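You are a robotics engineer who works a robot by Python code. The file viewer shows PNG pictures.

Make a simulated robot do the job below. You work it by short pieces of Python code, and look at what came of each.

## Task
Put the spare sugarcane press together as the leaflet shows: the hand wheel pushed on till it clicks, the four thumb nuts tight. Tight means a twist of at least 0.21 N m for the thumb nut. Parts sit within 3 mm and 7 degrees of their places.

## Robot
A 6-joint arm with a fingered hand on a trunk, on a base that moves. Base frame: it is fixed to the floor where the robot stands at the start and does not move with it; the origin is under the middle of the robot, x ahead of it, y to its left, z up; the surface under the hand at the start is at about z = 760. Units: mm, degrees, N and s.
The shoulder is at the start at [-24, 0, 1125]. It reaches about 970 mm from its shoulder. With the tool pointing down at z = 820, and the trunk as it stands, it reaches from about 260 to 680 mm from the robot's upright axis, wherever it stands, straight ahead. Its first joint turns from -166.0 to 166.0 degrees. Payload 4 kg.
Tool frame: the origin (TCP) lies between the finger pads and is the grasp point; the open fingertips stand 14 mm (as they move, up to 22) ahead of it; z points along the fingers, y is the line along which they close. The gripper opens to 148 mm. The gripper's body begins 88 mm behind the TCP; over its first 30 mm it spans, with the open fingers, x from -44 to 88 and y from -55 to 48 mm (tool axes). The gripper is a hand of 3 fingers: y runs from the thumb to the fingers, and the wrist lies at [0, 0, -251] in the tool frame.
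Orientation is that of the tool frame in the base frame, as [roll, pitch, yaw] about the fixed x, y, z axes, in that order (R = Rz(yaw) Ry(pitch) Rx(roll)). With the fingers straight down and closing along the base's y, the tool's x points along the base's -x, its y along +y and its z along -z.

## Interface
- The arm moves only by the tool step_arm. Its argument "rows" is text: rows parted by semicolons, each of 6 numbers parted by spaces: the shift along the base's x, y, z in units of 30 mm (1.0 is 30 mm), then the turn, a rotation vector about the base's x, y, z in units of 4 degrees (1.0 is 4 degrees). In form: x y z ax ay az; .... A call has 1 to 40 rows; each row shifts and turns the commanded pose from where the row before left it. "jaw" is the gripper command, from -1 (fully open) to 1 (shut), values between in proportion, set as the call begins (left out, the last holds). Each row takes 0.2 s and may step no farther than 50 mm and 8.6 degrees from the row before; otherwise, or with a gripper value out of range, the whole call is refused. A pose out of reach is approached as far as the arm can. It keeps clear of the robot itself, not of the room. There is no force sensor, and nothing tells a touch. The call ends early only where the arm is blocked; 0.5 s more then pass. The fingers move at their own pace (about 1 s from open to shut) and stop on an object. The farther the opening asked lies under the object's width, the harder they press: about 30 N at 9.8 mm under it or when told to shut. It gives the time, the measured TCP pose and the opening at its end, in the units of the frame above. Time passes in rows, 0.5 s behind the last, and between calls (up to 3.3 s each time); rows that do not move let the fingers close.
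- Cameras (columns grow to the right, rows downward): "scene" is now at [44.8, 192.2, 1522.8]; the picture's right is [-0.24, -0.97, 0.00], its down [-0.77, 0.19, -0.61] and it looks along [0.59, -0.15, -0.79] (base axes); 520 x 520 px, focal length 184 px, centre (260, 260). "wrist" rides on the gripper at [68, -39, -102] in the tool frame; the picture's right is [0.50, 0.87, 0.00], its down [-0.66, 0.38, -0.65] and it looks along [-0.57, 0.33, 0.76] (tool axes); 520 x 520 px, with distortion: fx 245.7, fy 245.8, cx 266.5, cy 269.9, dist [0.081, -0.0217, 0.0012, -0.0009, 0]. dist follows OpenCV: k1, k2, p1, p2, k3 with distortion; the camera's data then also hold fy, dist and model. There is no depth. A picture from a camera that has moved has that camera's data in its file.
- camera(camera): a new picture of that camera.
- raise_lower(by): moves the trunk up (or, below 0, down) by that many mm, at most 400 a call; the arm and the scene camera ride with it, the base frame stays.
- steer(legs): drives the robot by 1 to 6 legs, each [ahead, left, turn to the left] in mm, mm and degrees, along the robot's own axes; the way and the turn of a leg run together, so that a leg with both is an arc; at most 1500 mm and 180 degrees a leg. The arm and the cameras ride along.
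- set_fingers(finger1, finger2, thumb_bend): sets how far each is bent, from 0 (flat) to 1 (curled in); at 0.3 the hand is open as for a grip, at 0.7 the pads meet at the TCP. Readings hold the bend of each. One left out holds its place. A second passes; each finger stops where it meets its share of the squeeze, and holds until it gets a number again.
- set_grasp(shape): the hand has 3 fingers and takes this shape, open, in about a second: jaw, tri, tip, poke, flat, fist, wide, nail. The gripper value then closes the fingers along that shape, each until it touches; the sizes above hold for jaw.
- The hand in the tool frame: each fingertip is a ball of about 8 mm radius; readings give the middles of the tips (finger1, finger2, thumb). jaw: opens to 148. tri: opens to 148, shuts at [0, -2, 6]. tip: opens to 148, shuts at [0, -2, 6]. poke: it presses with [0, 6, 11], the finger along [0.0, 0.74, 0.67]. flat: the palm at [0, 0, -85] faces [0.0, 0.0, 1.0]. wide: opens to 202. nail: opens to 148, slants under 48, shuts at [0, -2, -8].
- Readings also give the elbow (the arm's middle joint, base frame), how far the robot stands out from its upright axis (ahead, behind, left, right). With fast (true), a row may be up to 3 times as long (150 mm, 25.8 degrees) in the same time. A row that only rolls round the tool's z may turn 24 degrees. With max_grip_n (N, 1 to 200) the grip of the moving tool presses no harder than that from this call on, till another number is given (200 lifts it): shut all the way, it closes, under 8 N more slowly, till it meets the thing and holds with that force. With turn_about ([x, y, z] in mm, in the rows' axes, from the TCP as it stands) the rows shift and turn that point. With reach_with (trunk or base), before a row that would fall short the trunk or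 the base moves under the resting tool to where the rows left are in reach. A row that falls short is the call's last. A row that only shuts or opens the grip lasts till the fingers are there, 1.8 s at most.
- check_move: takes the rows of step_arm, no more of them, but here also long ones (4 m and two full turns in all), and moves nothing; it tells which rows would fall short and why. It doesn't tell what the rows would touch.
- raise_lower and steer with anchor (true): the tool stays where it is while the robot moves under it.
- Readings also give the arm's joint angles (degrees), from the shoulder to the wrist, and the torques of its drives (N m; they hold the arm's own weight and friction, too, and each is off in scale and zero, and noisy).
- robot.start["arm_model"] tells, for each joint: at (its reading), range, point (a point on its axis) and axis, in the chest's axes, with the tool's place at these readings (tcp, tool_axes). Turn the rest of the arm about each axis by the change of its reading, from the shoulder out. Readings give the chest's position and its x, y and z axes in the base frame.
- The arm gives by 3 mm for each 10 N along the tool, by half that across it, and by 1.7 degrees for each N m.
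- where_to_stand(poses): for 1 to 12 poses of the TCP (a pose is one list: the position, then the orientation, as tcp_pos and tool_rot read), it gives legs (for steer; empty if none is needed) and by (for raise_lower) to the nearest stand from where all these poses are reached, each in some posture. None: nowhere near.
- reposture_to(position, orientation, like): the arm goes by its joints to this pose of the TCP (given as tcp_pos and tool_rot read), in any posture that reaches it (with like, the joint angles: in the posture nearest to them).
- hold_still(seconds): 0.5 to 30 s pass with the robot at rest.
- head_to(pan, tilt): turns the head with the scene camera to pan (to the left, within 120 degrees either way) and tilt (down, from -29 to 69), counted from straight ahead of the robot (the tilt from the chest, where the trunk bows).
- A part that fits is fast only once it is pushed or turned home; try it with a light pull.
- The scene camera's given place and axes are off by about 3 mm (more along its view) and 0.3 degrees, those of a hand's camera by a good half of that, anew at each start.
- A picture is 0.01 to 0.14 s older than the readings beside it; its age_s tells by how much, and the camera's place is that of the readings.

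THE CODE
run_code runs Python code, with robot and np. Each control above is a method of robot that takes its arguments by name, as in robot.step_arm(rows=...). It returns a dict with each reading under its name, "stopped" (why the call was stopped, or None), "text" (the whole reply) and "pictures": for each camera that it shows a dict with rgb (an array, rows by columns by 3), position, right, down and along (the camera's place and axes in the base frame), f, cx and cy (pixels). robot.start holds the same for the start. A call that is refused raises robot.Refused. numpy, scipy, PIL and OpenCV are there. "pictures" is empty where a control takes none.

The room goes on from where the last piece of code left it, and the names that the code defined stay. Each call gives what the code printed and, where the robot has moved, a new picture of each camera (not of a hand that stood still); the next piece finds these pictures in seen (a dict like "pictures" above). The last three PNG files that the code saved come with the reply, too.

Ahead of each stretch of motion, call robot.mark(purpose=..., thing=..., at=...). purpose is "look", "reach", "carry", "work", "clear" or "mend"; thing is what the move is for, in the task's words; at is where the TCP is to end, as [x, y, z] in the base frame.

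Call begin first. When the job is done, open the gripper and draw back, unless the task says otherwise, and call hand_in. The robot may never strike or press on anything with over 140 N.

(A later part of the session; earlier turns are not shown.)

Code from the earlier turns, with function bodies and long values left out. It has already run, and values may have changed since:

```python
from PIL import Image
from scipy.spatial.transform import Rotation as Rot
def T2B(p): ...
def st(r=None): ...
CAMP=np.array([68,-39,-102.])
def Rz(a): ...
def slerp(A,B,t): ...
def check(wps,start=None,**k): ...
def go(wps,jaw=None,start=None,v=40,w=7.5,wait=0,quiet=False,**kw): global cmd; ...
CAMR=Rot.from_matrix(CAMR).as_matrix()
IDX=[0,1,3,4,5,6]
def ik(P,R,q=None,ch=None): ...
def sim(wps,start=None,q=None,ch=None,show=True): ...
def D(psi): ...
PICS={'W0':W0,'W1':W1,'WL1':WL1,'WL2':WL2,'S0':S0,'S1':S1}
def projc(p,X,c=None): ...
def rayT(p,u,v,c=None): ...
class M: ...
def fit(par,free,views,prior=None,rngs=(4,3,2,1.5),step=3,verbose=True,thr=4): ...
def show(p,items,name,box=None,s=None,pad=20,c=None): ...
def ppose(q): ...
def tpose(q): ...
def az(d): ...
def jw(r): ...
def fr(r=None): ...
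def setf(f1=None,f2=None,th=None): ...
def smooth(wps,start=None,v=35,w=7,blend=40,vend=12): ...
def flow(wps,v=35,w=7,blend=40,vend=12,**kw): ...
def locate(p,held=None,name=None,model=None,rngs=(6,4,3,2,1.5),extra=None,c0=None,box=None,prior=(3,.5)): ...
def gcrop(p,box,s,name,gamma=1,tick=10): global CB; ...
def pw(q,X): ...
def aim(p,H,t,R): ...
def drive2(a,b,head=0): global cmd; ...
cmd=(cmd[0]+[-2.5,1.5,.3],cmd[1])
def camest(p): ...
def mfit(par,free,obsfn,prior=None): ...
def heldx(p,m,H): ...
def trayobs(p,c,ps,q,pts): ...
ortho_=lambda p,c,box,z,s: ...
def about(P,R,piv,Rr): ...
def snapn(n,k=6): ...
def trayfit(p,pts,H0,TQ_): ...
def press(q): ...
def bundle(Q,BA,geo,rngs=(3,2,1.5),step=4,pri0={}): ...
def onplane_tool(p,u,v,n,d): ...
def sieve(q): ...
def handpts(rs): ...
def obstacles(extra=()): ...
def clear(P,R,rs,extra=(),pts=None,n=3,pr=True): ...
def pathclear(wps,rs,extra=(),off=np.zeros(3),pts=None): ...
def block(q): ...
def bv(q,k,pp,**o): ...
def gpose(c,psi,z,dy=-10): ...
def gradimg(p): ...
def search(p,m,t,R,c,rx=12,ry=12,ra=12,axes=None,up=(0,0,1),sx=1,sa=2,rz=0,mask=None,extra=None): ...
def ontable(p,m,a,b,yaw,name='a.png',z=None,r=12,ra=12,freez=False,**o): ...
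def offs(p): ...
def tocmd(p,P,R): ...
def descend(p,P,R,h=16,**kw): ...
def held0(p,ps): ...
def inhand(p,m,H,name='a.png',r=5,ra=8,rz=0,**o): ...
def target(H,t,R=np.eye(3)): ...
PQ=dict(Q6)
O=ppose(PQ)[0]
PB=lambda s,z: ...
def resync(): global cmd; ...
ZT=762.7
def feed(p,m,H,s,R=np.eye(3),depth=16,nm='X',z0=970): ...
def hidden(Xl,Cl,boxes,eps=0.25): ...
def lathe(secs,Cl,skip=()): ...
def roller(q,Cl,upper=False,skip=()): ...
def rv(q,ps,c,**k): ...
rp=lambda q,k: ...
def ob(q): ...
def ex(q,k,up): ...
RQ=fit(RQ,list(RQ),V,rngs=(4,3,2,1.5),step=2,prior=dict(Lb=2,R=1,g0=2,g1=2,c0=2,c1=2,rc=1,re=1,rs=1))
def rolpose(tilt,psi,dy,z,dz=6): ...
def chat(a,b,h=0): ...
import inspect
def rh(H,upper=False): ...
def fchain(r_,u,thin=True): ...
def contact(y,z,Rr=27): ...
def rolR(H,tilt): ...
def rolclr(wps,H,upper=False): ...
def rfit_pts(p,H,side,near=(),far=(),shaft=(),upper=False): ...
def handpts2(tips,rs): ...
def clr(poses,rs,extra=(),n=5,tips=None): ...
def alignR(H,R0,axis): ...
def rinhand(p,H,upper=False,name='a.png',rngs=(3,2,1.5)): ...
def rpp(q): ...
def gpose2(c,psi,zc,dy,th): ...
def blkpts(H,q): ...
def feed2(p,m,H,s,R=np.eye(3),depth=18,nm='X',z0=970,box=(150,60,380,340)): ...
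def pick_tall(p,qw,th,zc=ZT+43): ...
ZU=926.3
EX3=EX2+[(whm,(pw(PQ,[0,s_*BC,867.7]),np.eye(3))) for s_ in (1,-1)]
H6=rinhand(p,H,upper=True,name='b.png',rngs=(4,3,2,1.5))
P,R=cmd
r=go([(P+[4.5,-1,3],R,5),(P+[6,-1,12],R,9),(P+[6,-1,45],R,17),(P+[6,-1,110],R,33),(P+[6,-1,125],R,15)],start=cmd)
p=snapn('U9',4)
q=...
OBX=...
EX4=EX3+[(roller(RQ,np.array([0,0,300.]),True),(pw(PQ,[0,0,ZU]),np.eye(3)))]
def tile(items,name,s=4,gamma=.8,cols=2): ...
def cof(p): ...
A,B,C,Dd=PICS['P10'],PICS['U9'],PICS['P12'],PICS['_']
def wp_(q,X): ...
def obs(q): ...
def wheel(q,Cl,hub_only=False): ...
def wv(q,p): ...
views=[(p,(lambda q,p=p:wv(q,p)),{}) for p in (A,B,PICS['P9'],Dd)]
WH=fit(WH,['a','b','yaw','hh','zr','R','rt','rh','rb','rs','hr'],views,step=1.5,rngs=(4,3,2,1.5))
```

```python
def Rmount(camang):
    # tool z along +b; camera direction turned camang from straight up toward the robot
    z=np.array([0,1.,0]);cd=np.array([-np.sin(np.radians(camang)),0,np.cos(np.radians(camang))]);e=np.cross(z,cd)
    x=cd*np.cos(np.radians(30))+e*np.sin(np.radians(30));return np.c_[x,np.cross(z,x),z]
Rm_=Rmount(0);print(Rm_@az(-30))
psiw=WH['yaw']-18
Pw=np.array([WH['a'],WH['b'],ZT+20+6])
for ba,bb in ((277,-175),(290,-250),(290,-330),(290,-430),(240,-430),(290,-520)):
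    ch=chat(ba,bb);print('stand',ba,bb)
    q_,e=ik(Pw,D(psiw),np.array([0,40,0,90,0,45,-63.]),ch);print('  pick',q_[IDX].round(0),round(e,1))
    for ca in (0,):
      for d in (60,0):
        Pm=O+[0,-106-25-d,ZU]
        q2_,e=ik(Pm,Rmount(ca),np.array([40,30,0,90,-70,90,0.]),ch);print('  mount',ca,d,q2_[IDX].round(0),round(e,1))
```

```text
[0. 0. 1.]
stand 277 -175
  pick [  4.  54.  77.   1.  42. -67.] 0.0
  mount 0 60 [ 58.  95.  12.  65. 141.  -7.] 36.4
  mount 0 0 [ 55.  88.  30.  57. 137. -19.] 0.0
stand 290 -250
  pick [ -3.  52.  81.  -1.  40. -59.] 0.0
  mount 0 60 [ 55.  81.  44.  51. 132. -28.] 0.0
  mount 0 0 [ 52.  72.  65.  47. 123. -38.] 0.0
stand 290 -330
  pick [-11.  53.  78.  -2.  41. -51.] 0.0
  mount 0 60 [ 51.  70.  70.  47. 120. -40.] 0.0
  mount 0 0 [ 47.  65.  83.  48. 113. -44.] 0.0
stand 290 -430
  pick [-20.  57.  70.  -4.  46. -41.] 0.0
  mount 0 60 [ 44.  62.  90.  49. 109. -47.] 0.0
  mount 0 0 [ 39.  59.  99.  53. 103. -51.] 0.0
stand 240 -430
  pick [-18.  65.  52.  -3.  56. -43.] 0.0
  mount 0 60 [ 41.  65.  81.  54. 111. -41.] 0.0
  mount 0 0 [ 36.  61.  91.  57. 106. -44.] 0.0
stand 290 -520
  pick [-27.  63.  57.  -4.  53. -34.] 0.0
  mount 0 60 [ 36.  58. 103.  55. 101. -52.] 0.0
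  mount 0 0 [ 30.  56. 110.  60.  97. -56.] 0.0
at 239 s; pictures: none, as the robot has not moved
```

```python
Rw=D(psiw);Pw=np.array([WH['a'],WH['b'],ZT+19.5+6])
P,R=cmd
wps=[(np.array([740,-290,1030.]),slerp(R,Rw,.45)),(Pw+[-15,-8,130],Rw),(Pw+[0,0,45],Rw)]
sim(wps+[(Pw,Rw)],start=cmd);print(clr(smooth(wps,cmd,35,7),(40,40,60)))
robot.mark(purpose='reach',thing='hand wheel',at=T2B(Pw).tolist())
r=flow(wps,v=35,jaw=jw(33));print(r['stopped'],fr())
p=snapn('H1',5)
WH1=fit(WH,['a','b','yaw'],[(p,lambda q:wv(q,p),{})],step=1.5,rngs=(6,4,3,2,1.5))
WH1=fit(WH1,['a','b','yaw','hh','rh','rb','rs','R','rt'],[(p,lambda q:wv(q,p),{})],step=1.5,rngs=(2,1.5))
show(p,[wv(WH1,p)],'a.png',box=(60,40,440,420),s=3)
```

```text
[ 740. -290. 1030.] [ 12.87  17.75  99.81  -0.    54.42 -40.59] 
[ 841.59 -222.91  918.2 ] [  4.54  38.91  82.16   0.77  51.36 -68.34] 
[ 856.59 -214.91  833.2 ] [  3.59  48.91  78.17   0.67  45.34 -67.38] 
[ 856.59 -214.91  788.2 ] [  3.55  53.77  76.8    0.71  41.86 -67.4 ] 
[('stud/tip', 34.2), ('post/tip', 42.2), ('stud/mid', 47.3), ('post/mid', 54.6), ('uproll/tip', 64.3)]
t 242.3 tcpT [ 858.71 -213.36  833.5 ] rotT [179.3  -0.4 153.1] w 49.8 J [3.9, 49.2, 0.0, 77.5, 1.8, 45.9, -68.3] base [ 276.86 -175.46] 16.6 chest [ 222.68 -174.03 1128.7 ] [-275.0, 42.0]
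  err [2.12 1.55 0.3 ] [0.81 0.04 0.02]
None [[32.94  5.7 ]
 [32.78  6.  ]
 [32.2   6.2 ]]
H1 cam-cmd [3.47 0.38 0.97] [0.61, 0.21, 0.09] read-cmd [2.12 1.55 0.3 ] fk-cmd [ 1.83 -0.    0.12] mean [2.14 0.64 0.46]
a=855.81(0.02) b=-215.21(0.03) yaw=-8.73(0.04) | n [1305] rms 0.34
a=855.67(0.03) b=-215.10(0.02) yaw=-8.63(0.04) hh=24.52(0.16) rh=14.97(0.05) rb=7.17(0.10) rs=4.27(0.03) R=79.27(0.03) rt=7.60(0.02) | n [1302] rms 0.29
a.png box [60, 40, 440, 420] s 3
at 242 s; pictures: scene, wrist, a.png
```

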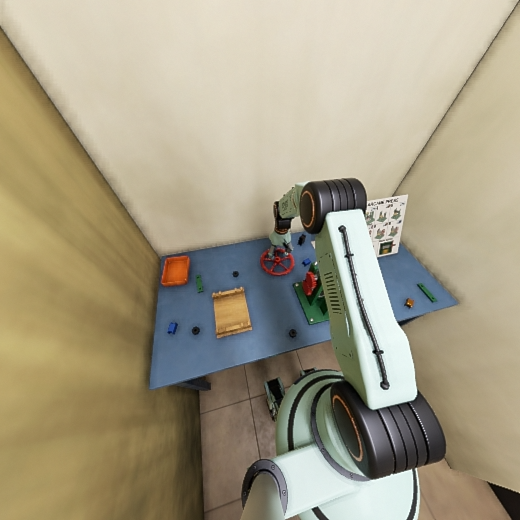

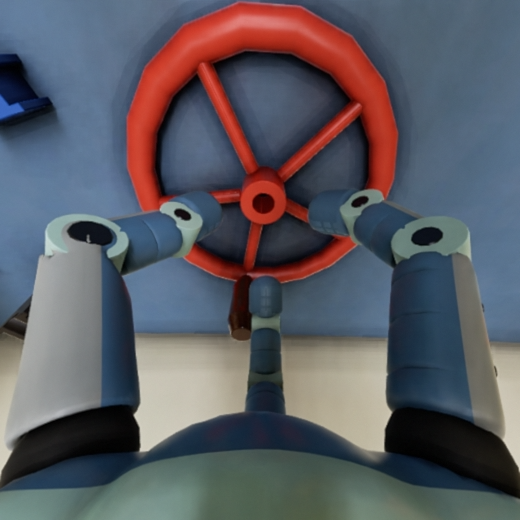

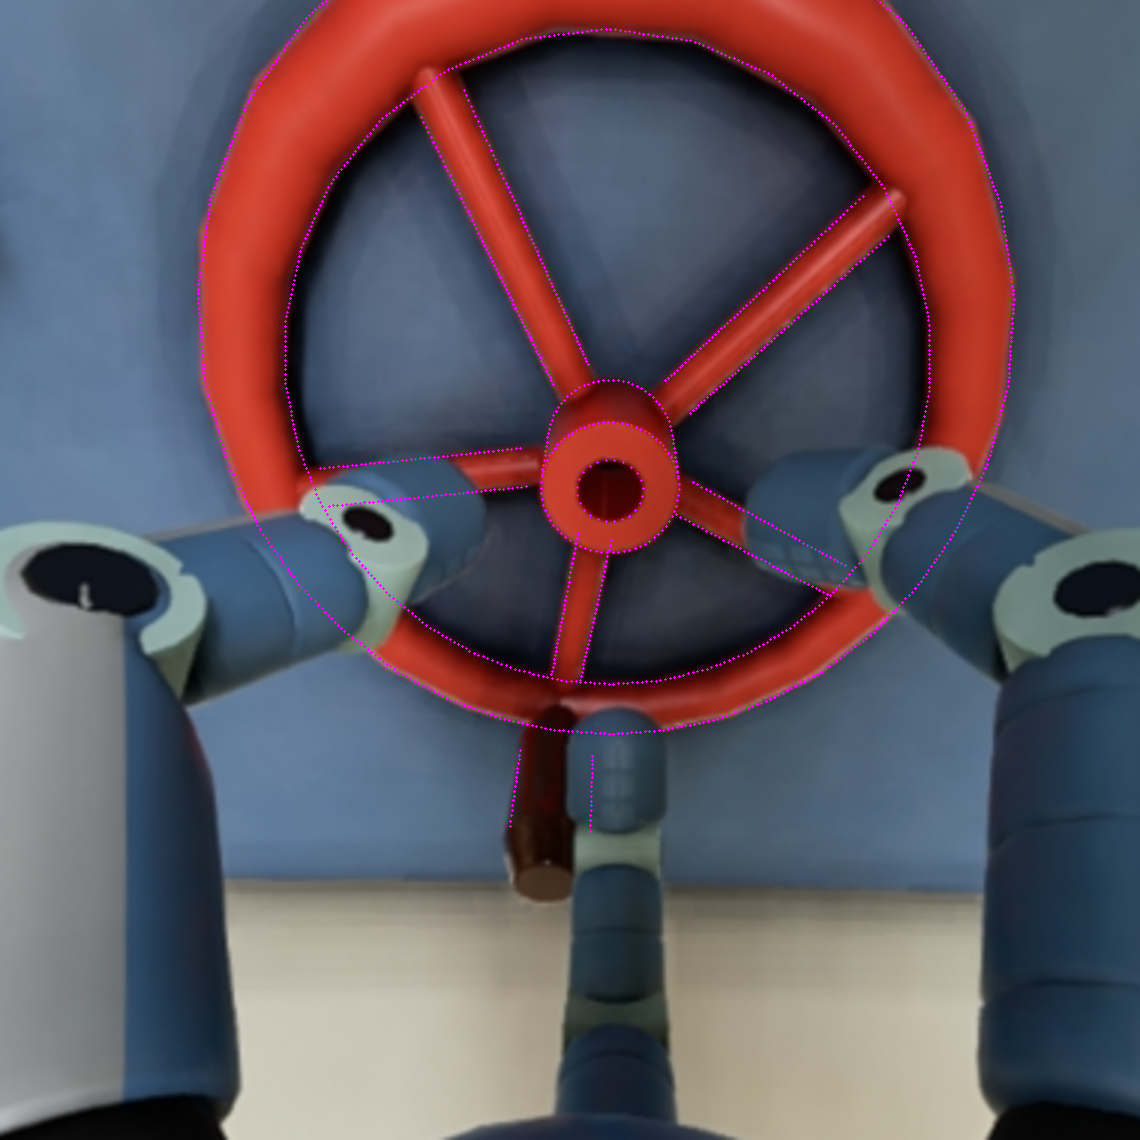

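```python
WH=WH1
Rw=D(WH['yaw']-18);Pw=np.array([WH['a'],WH['b'],ZT+19.2+6])
r=descend(p,Pw,Rw,h=14);print(r['stopped'],r['fingertips'])
r=go([(cmd[0],cmd[1])],start=cmd,jaw=1,max_grip_n=200,wait=1);print(fr().tolist(),r['fingertips'])
p=snapn('H2',3)
def wh(H,hub_only=False): return wheel(WH,H[1].T@(CAMP-H[0]),hub_only)
def winhand(p,H,name='a.png',rngs=(6,4,3,2,1.5),box=(20,0,500,420)):
    q=dict(x=0.,y=0.,z=0.,u=0.,v=0.,w=0.)
    def fn(q):
        Hh=(H[0]+[q['x'],q['y'],q['z']],H[1]@Rot.from_rotvec(np.radians([q['u'],q['v'],q['w']])).as_matrix());return wh(Hh),Hh,(CAMP,CAMR)
    q=fit(q,list(q),[(p,fn,{})],step=1.5,rngs=rngs,prior=dict(x=4,y=4,z=4,u=4,v=4,w=4))
    if name: show(p,[fn(q)],name,box=box,s=2.4)
    Hh=fn(q)[1];print('H',Hh[0].round(2).tolist(),'axis',Hh[1][:,2].round(4).tolist());return Hh
H0=held0(p,tpose(WH));print(H0[0]);H=winhand(p,H0)
```

```text
t 243.5 tcpT [ 853.25 -214.85  788.2 ] rotT [179.3  -0.5 153.1] w 49.8 J [4.0, 53.8, 0.0, 77.2, 2.1, 41.6, -68.8] base [ 276.86 -175.46] 16.6 chest [ 222.37 -174.04 1128.8 ] [-275.0, 42.0]
  err [-0.28  0.89  0.76] [ 1.28  0.27 -0.21]
None [[28.9, 15.8, 5.7], [-27.9, 17.2, 6.0], [-0.1, -32.2, 6.2]]
t 245.2 tcpT [ 855.81 -214.68  787.  ] rotT [179.5   0.2 153.4] w 25.3 J [3.8, 53.6, 0.0, 77.6, 1.4, 40.9, -68.5] base [ 276.86 -175.46] 16.6 chest [ 222.68 -174.03 1128.7 ] [-275.0, 42.0]
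  err [ 2.27  1.06 -0.44] [ 0.79 -0.26  0.1 ]
[[20.309603639657766, 5.5], [20.176471445721127, 6.1], [20.606067067735175, 4.2]] [[17.2, 10.8, 5.5], [-17.8, 9.5, 6.1], [0.5, -20.6, 4.2]]
H2 cam-cmd [3.51 0.14 0.71] [0.54, -0.32, 0.26] read-cmd [ 2.27  1.06 -0.44] fk-cmd [ 1.63  0.13 -1.18] mean [ 2.14  0.44 -0.3 ]
[ 0.24  0.13 24.44]
x=0.75(0.02) y=-0.44(0.03) z=1.55(0.05) u=-0.19(0.07) v=0.27(0.06) w=-0.23(0.03) | n [1207] rms 0.35
a.png box [20, 0, 500, 420] s 2.4
H [0.99, -0.31, 25.98] axis [-0.0096, 0.0068, -0.9999]
at 245 s; pictures: scene, wrist, a.png
```

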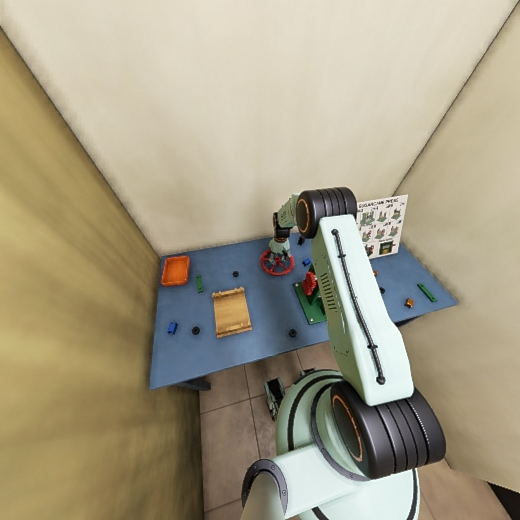

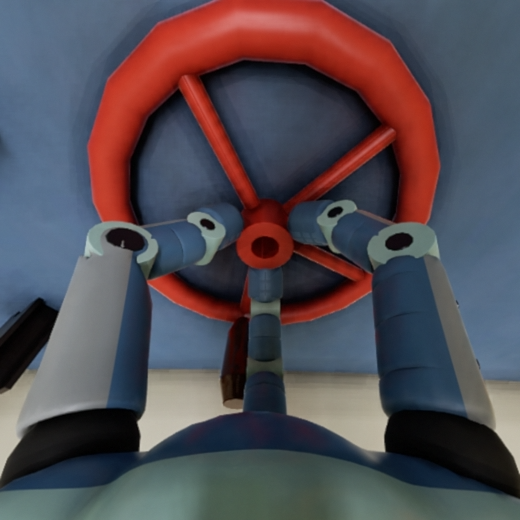

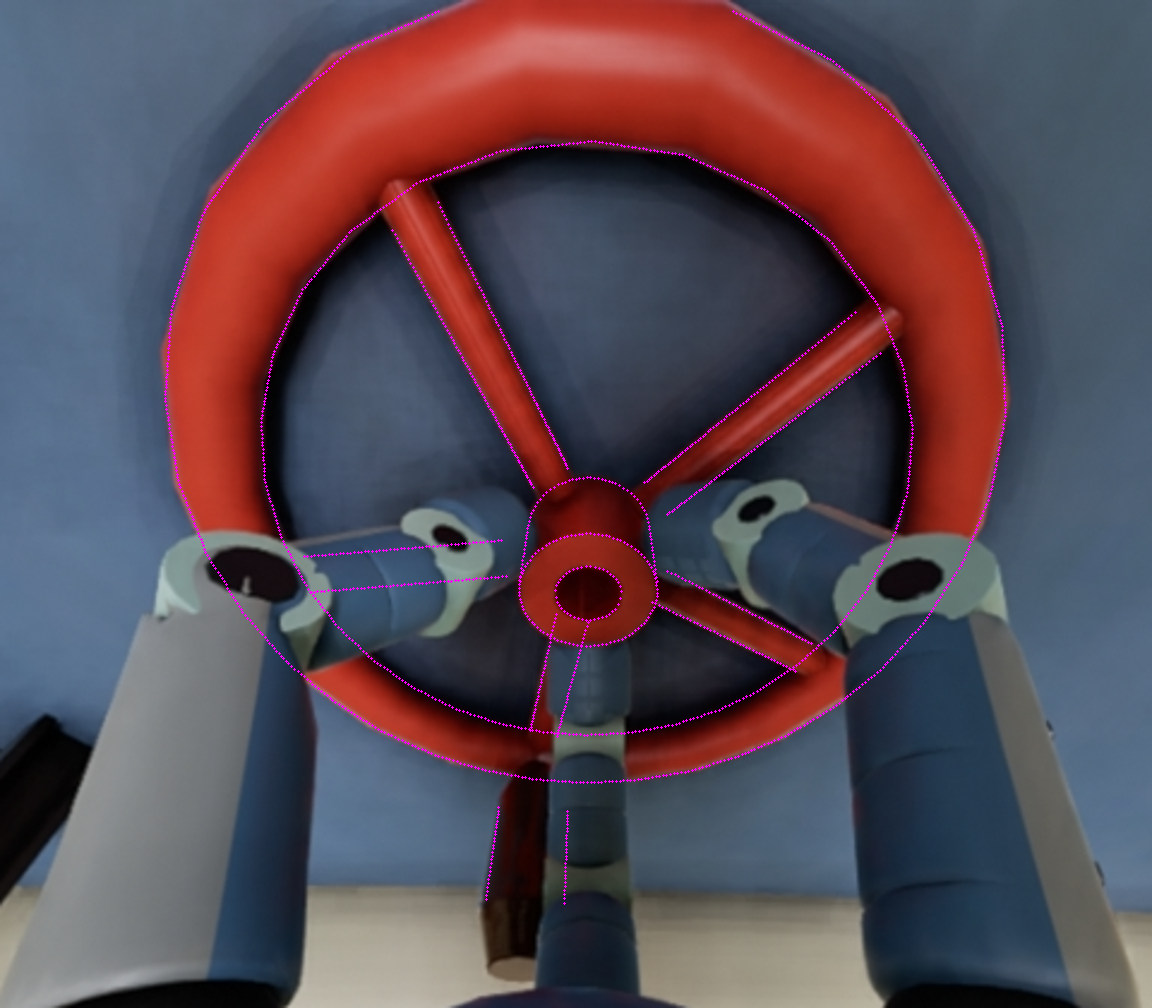

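```python
robot.mark(purpose='carry',thing='hand wheel',at=T2B(O+[0,-132,ZU]).tolist())
P,R=cmd
r=go([(P+[0,0,16],R,4)],start=cmd);print(r['stopped'],r['fingertips'],r['joint torques'])
p=snapn('H3',3);H3=winhand(p,H)
```

```text
t 246.4 tcpT [ 852.61 -214.55  801.4 ] rotT [179.5   0.  153.3] w 25.3 J [3.8, 51.8, 0.0, 78.5, 1.3, 42.1, -68.5] base [ 276.86 -175.46] 16.6 chest [ 222.65 -174.13 1128.7 ] [-275.0, 42.0]
  err [-0.93  1.19 -2.04] [ 0.88 -0.08 -0.  ]
None [[16.3, 9.8, 5.2], [-16.0, 10.3, 5.3], [-0.7, -18.6, 5.3]] [-0.13, -25.95, 2.16, -6.38, -0.13, -0.07, 0.05]
H3 cam-cmd [ 1.29  1.87 -0.25] [0.79, 0.1, 0.2] read-cmd [-0.93  1.19 -2.04] fk-cmd [-0.84  0.16 -2.26] mean [-0.49  1.07 -1.51]
x=-0.11(0.02) y=-0.01(0.02) z=-1.35(0.04) u=0.31(0.06) v=0.24(0.06) w=0.77(0.03) | n [1240] rms 0.36
a.png box [20, 0, 500, 420] s 2.4
H [0.88, -0.33, 24.64] axis [-0.0153, 0.0029, -0.9999]
at 246 s; pictures: scene, wrist, a.png
```

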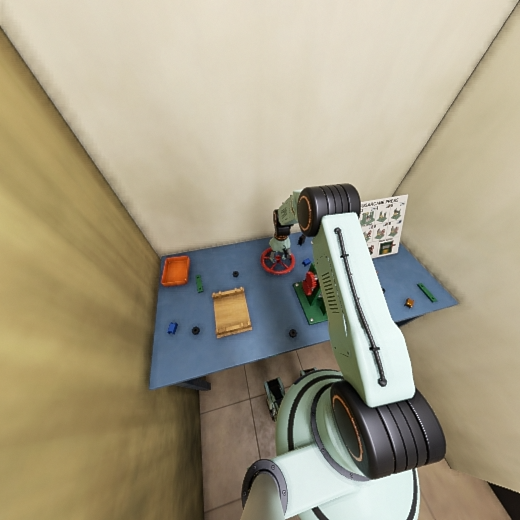

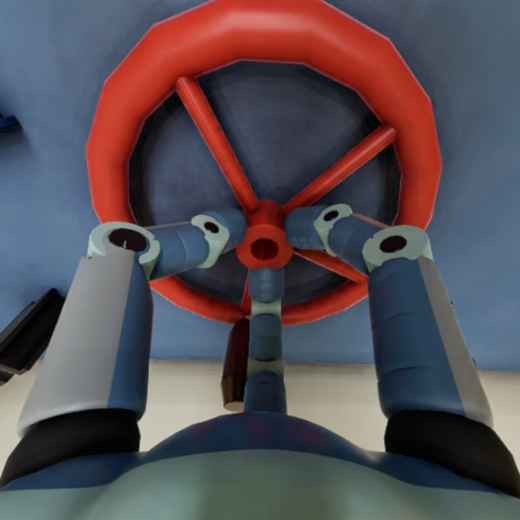

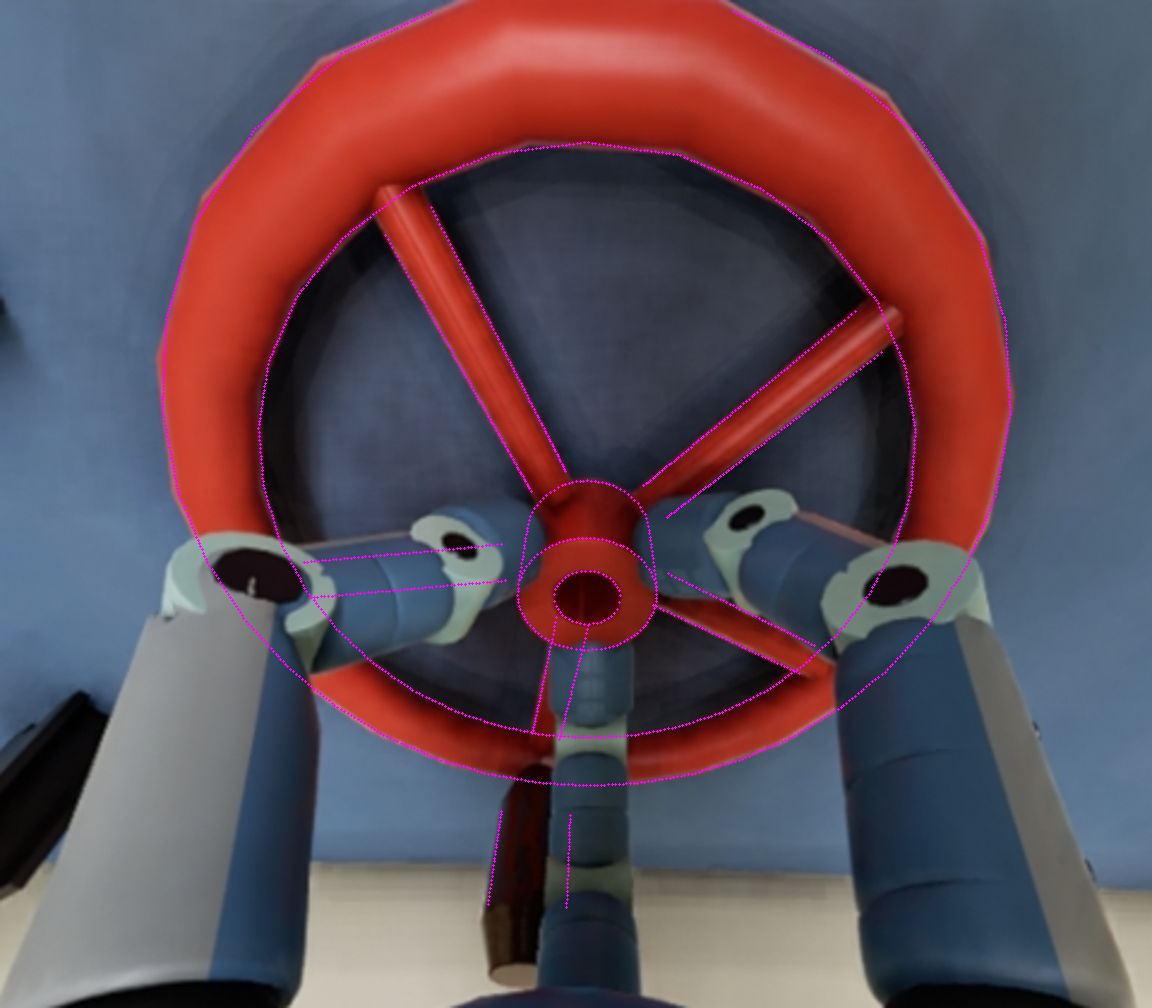

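```python
H=H3
def whR(H,R0):
    ax=R0@H[1][:,2];v=np.cross(ax,[0,-1,0]);n=np.linalg.norm(v)
    return Rot.from_rotvec(v/max(n,1e-9)*np.arcsin(n)).as_matrix()@R0@H[1]
def whpts(H):
    t=np.arange(0,6.28,.15);X=np.r_[np.c_[79.5*np.cos(t),79.5*np.sin(t),np.full(len(t),7.3)],[[80,0,z] for z in (20,40,60,70)]]
    return np.c_[X@H[1].T+H[0],np.full(len(X),8.),np.zeros(len(X))]
Rwm=whR(H,Rmount(0))
Pt,Rt=target(H,(0,-128-40,ZU),Rwm);print(Pt)
P,R=cmd
w1=[(P+[0,0,110],R),(np.array([690,-245,1065.]),R)]
sim(w1,start=cmd);S=smooth(w1,cmd,35,7);pathclear(S,None,pts=whpts(H))
ch=chat(290,-435);P1=w1[-1][0]+[13,-260,0]
w2=[(np.array([665,-560,1030.]),slerp(R,Rt,.45)),(Pt+[4,-8,45],slerp(R,Rt,.85)),(Pt,Rt)]
q_=sim([(P1,R)],start=(P1,R),q=np.array([10,20,0,100,0,55,-70.]),ch=ch)
sim(w2+[(Pt+[0,66,0],Rt),(Pt+[0,-15,0],Rt)],start=(P1,R),q=q_,ch=ch)
S=smooth(w2,(P1,R),30,6);pathclear(S,None,pts=whpts(H));print(len(S))
```

```text
[ 632.01 -557.67  925.74]
[ 853.53 -215.74  913.44] [  3.57  40.75  79.34   0.07  52.15 -67.16] 
[ 690. -245. 1065.] [  9.3    7.56 108.75   1.    55.98 -73.35] 
min clearance [(4.2, [739.0, -236.0, 1020.0]), (13.4, [764.0, -232.0, 997.0])]
[ 703. -505. 1065.] [  9.63   7.55 108.77   1.05  55.98 -73.45] 
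[ 665. -560. 1030.] [ 30.35  31.59  89.76  22.92  91.92 -68.34] 
[ 636.01 -565.67  970.74] [ 41.42  52.17  89.25  41.04 106.68 -52.58] 
[ 632.01 -557.67  925.74] [ 43.83  61.68  90.87  49.16 107.85 -47.19] 
[ 632.01 -491.67  925.74] [ 38.34  58.3  100.81  53.19 101.98 -51.02] 
[ 632.01 -572.67  925.74] [ 44.95  62.6   88.3   48.46 109.33 -46.26] 
min clearance [(48.9, [701.0, -507.0, 1063.0]), (50.3, [699.0, -511.0, 1061.0])]
23
at 246 s; pictures: none, as the robot has not moved
```

```python
w1=[(P+[0,0,60],R),(P+[-35,-4,235],R),(np.array([705,-245,1075.]),R)]
S=smooth(w1,cmd,35,7);pathclear(S,None,pts=whpts(H))
r=flow(w1,v=35);print(r['stopped'],r['fingertips'])
p=snapn('H4',2);H4=winhand(p,H,name=None)
if abs(H4[0][2]-H[0][2])<2:
    r=drive2(290,-435);print(r['stopped']);resync()
    P,R=cmd
    w2=[(np.array([668,-560,1035.]),slerp(R,Rt,.45)),(Pt+[4,-8,45],slerp(R,Rt,.85)),(Pt,Rt)]
    sim(w2,start=cmd);pathclear(smooth(w2,cmd,30,6),None,pts=whpts(H))
    check(w2,start=cmd)
```

```text
min clearance [(46.5, [761.0, -233.0, 1057.0]), (47.7, [739.0, -237.0, 1064.0])]
t 249.5 tcpT [ 703.99 -245.35 1074.7 ] rotT [179.4  -0.1 153.3] w 25.2 J [9.6, 9.2, 0.0, 104.8, 2.1, 58.5, -74.3] base [ 276.76 -175.43] 16.6 chest [ 222.46 -174.07 1128.7 ] [-275.0, 42.0]
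  err [-1.01 -0.35 -0.3 ] [ 1.01 -0.04 -0.  ]
None [[16.3, 9.8, 5.2], [-16.0, 10.3, 5.3], [-0.7, -18.6, 5.3]]
H4 cam-cmd [ 1.92 -0.03 -0.2 ] [0.95, 0.11, 0.25] read-cmd [-1.01 -0.35 -0.3 ] fk-cmd [ 0.35 -0.53 -1.4 ] mean [ 0.09 -0.3  -0.63]
x=0.04(0.02) y=-0.32(0.02) z=0.07(0.04) u=0.09(0.06) v=0.29(0.05) w=0.41(0.03) | n [1255] rms 0.35
H [0.92, -0.65, 24.71] axis [-0.0207, 0.003, -0.9998]
t 252.5 tcpT [ 715.82 -502.07 1074.  ] rotT [179.5  -0.2 153.4] w 25.2 J [9.6, 9.2, 0.0, 104.8, 2.1, 58.6, -74.3] base [ 290.66 -431.52] 16.5 chest [ 234.78 -431.25 1129.6 ] [-275.0, 42.0]
  err [-3.09 -1.02 -1.  ] fk [-1.64 -1.53 -0.38] h -0.25
None
[ 668. -560. 1035.] [ 30.13  31.9   88.4   22.9   92.9  -67.96] 
[ 636.01 -565.67  970.74] [ 41.29  52.54  88.59  40.98 106.94 -52.43] 
[ 632.01 -557.67  925.74] [ 43.69  61.99  90.2   49.12 108.11 -46.94] 
min clearance [(57.8, [715.0, -506.0, 1072.0]), (59.3, [711.0, -510.0, 1070.0])]
every row is in reach
fingertips at the last pose, as now bent (base frame): [[781.0, -342.0, 935.0], [765.0, -347.0, 908.0], [749.0, -351.0, 935.0]]
at 252 s; pictures: scene, wrist
```

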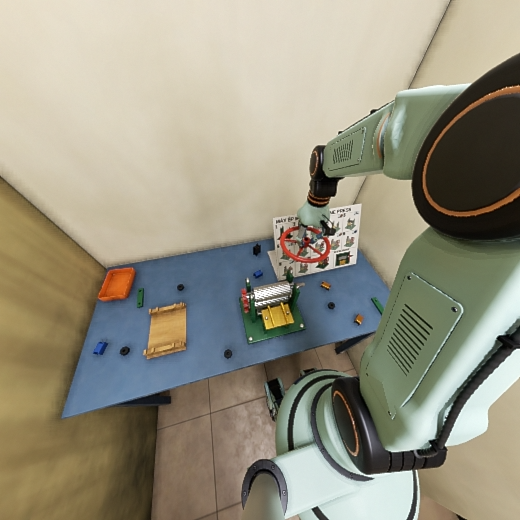

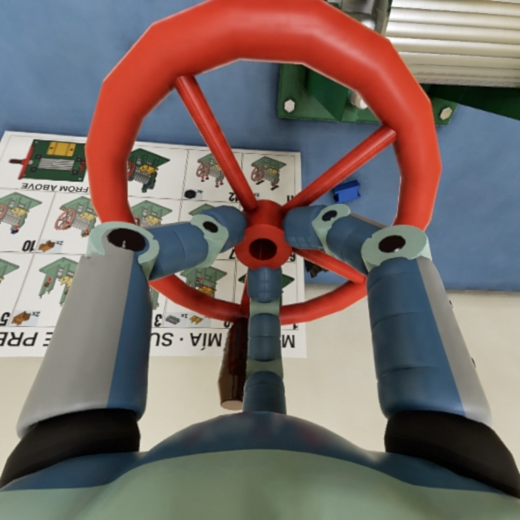

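```python
r=flow(w2,v=30,w=6,vend=9);print(r['stopped'],r['fingertips'],r['joint torques'])
p=snapn('H5',5);H5=winhand(p,H4,name='b.png')
locate(p,None,'a.png',rngs=(8,6,4,3,2,1.5),prior=(2,.3),box=(100,0,440,340),extra=EX4)
```

```text
t 257.7 tcpT [ 633.6  -558.95  925.8 ] rotT [-91.3 -60.2   0.4] w 25.8 J [44.0, 61.9, 0.0, 90.7, 49.9, 107.8, -47.2] base [ 290.76 -431.87] 16.5 chest [ 236.26 -431.18 1128.8 ] [-275.0, 42.0]
  err [ 1.59 -1.28  0.06] [ 0.2  -0.21 -0.94]
None [[16.6, 9.4, 4.0], [-16.1, 8.4, 4.8], [0.0, -20.1, 5.3]] [1.87, -24.25, 2.35, -2.38, 0.31, 1.71, 0.03]
H5 cam-cmd [ 1.41 -0.05  1.43] [0.25, -0.21, -0.98] read-cmd [ 1.59 -1.28  0.06] fk-cmd [ 2.63 -0.36 -0.82] mean [ 1.54 -0.56  0.22]
x=-0.59(0.02) y=-0.58(0.02) z=0.12(0.05) u=0.05(0.07) v=-0.22(0.06) w=0.18(0.04) | n [1212] rms 0.40
b.png box [20, 0, 500, 420] s 2.4
H [0.32, -1.23, 24.83] axis [-0.0173, 0.001, -0.9998]
Ax=-0.35(0.39) Ay=0.50(0.37) Az=-0.18(0.32) Au=-0.10(0.07) Av=-0.13(0.08) Aw=-0.07(0.09) | n [282] rms 0.34
tool [ 633.39 -557.35  926.81] tool-cmd [1.37, 0.32, 1.07] [0.16, -0.34, -1.05]
a.png box [100, 0, 440, 340] s 3.53
at 258 s; pictures: scene, wrist, b.png, a.png
```

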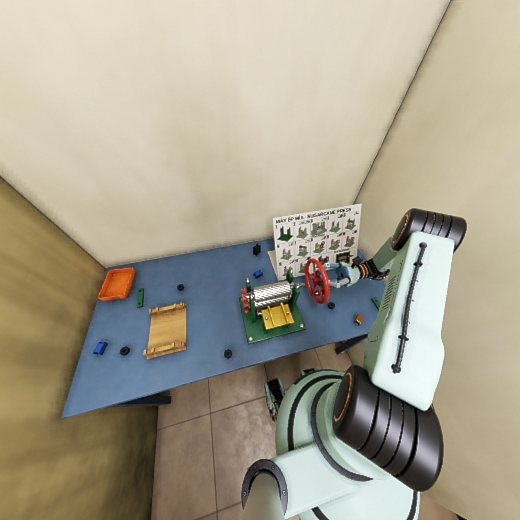

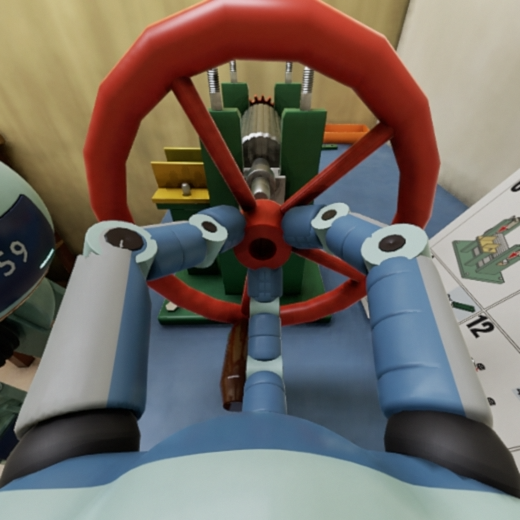

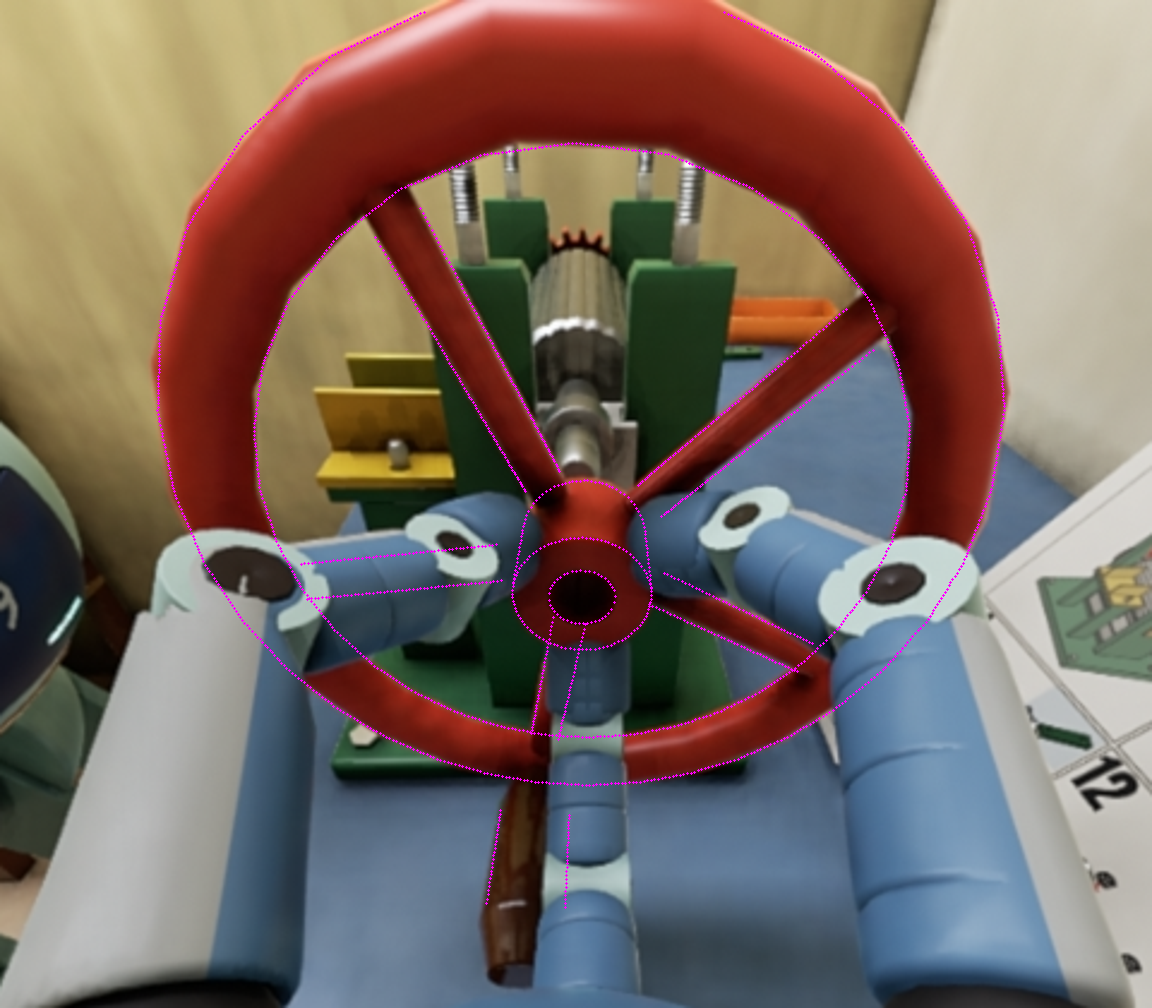

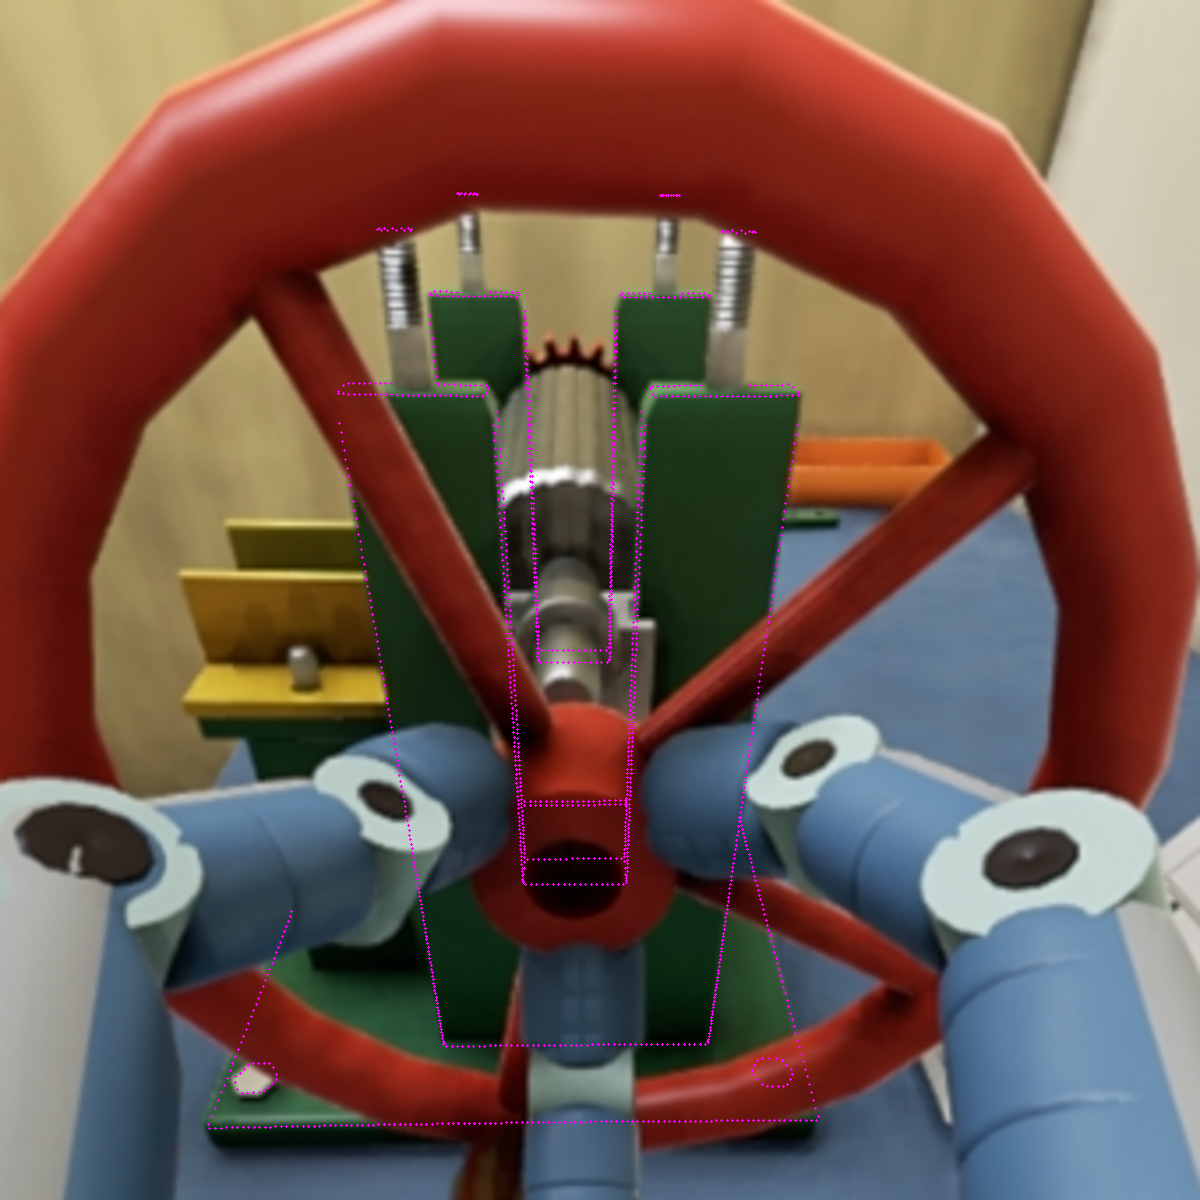

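```python
H=H5
q=dict(a=0.,b=0.6,z=925.5,u=0.,w=0.)
def stubm(q,c):
    ps=rpp(q);return roller(RQ,ps[1].T@(c[0]-ps[0]),upper=True),ps,c
q=fit(q,['a','z'],[(p,lambda q:stubm(q,p['cloc']),dict(extra=[(press(PQ),ppose(PQ))]))],step=1,rngs=(2.5,2,1.5))
Pl,Rl=p['loc'];hw=(Pl+Rl@H[0],Rl@H[1]);print('bore mouth',hw[0]-O,'axis',hw[1][:,2].round(4).tolist())
show(p,[stubm(q,p['cloc'])],'a.png',box=(230,85,295,215),s=9)
gcrop(p,(230,85,295,215),9,'b.png',.7)
```

```text
a=-0.97(0.07) z=923.71(0.07) | n [364] rms 0.36
bore mouth [   0.54 -167.48  927.41] axis [-0.0224, -0.9997, -0.0036]
a.png box [230, 85, 295, 215] s 9
at 258 s; pictures: a.png, b.png
```

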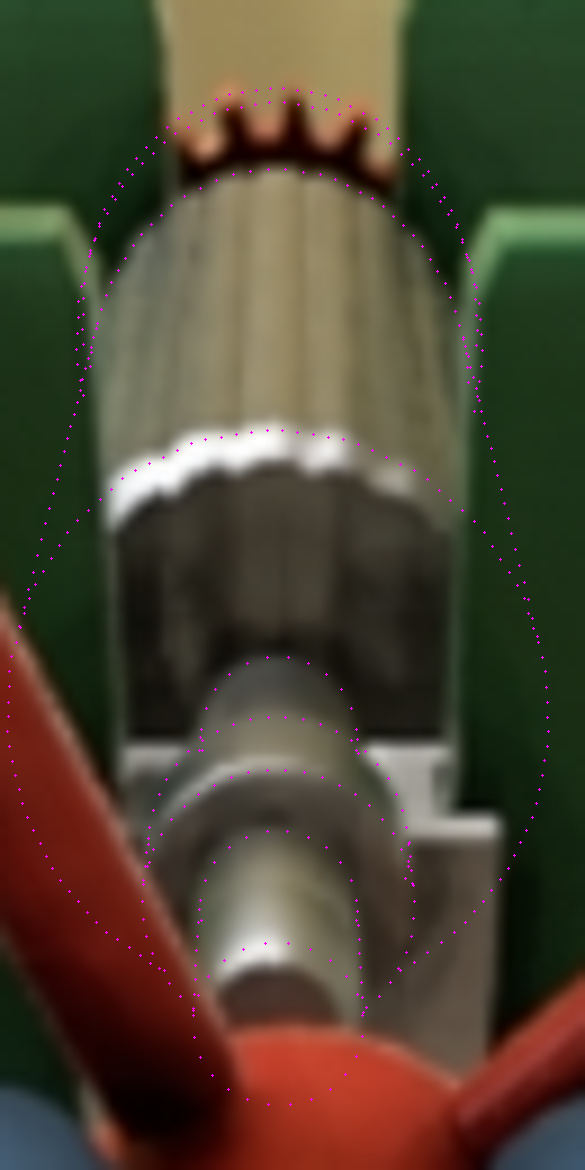

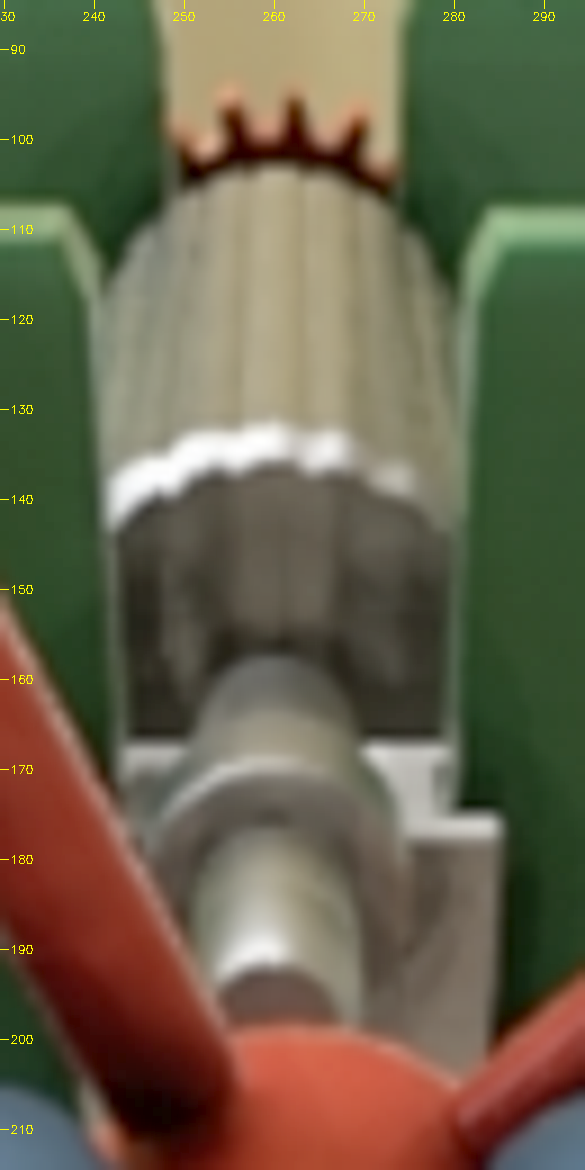

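```python
C_,d_=rayT(p,285,175.5,p['cloc']);t=(O[1]-89.8-C_[1])/d_[1];print('spacer corner',C_+t*d_-O)
SA,SZ=q['a'],q['z']
Rwm=whR(H,Rmount(0))
Pg,Rg=aim(p,H,(SA,-127.4-8,SZ),Rwm);print(Pg-cmd[0],Rot.from_matrix(Rg@cmd[1].T).as_rotvec(degrees=True))
r=go([(Pg-[0,14,0],Rg,9),(Pg,Rg,5)],start=cmd);print(r['stopped'],r['fingertips'],r['joint torques'])
p=snapn('H6',5);H6=winhand(p,H,name=None,rngs=(3,2,1.5))
locate(p,None,None,rngs=(4,3,2,1.5),prior=(2,.3),extra=EX4)
q=fit(q,['a','z'],[(p,lambda q:stubm(q,p['cloc']),dict(extra=[(press(PQ),ppose(PQ))]))],step=1,rngs=(2.5,2,1.5))
Pl,Rl=p['loc'];hw=(Pl+Rl@H6[0],Rl@H6[1]);print('bore mouth',hw[0]-O,'axis',hw[1][:,2].round(4).tolist())
show(p,[stubm(q,p['cloc']),(press(PQ),ppose(PQ),p['cloc']),(wh(H6),H6,(CAMP,CAMR))],'a.png',box=(180,50,350,280),s=5)
```

```text
spacer corner [ 19.32 -89.8  925.46]
[-1.17 32.1  -3.61] [-0.2   0.34  1.21]
t 259.4 tcpT [ 632.14 -526.25  921.1 ] rotT [-92.3 -59.6   2.3] w 25.8 J [41.1, 60.5, 0.0, 95.2, 50.6, 104.6, -48.6] base [ 290.76 -431.87] 16.5 chest [ 236.23 -431.27 1128.8 ] [-275.0, 42.0]
  err [ 1.3  -0.68 -1.03] [-0.12  0.03 -1.11]
None [[15.0, 8.7, 5.1], [-16.1, 8.4, 4.8], [0.0, -20.1, 5.3]] [2.3, -22.35, 2.36, -2.32, 0.23, 1.82, -0.01]
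H6 cam-cmd [ 1.81 -0.14 -0.02] [-0.1, 0.01, -1.0] read-cmd [ 1.3  -0.68 -1.03] fk-cmd [ 1.73  0.42 -1.55] mean [ 1.28 -0.13 -0.86]
x=0.02(0.02) y=-0.05(0.02) z=0.17(0.04) u=-0.08(0.07) v=-0.09(0.06) w=0.31(0.04) | n [1203] rms 0.39
H [0.34, -1.28, 25.0] axis [-0.0154, 0.0019, -0.9999]
Ax=-1.15(0.28) Ay=0.46(0.24) Az=0.23(0.20) Au=-0.02(0.05) Av=-0.15(0.08) Aw=-0.09(0.07) | n [273] rms 0.31
tool [ 631.87 -525.27  922.29] tool-cmd [1.03, 0.3, 0.17] [-0.11, -0.14, -1.1]
a=-0.68(0.07) z=923.45(0.06) | n [421] rms 0.35
bore mouth [  -1.51 -135.24  922.73] axis [-0.0004, -1.0, 0.0059]
a.png box [180, 50, 350, 280] s 5
at 259 s; pictures: scene, wrist, a.png
```

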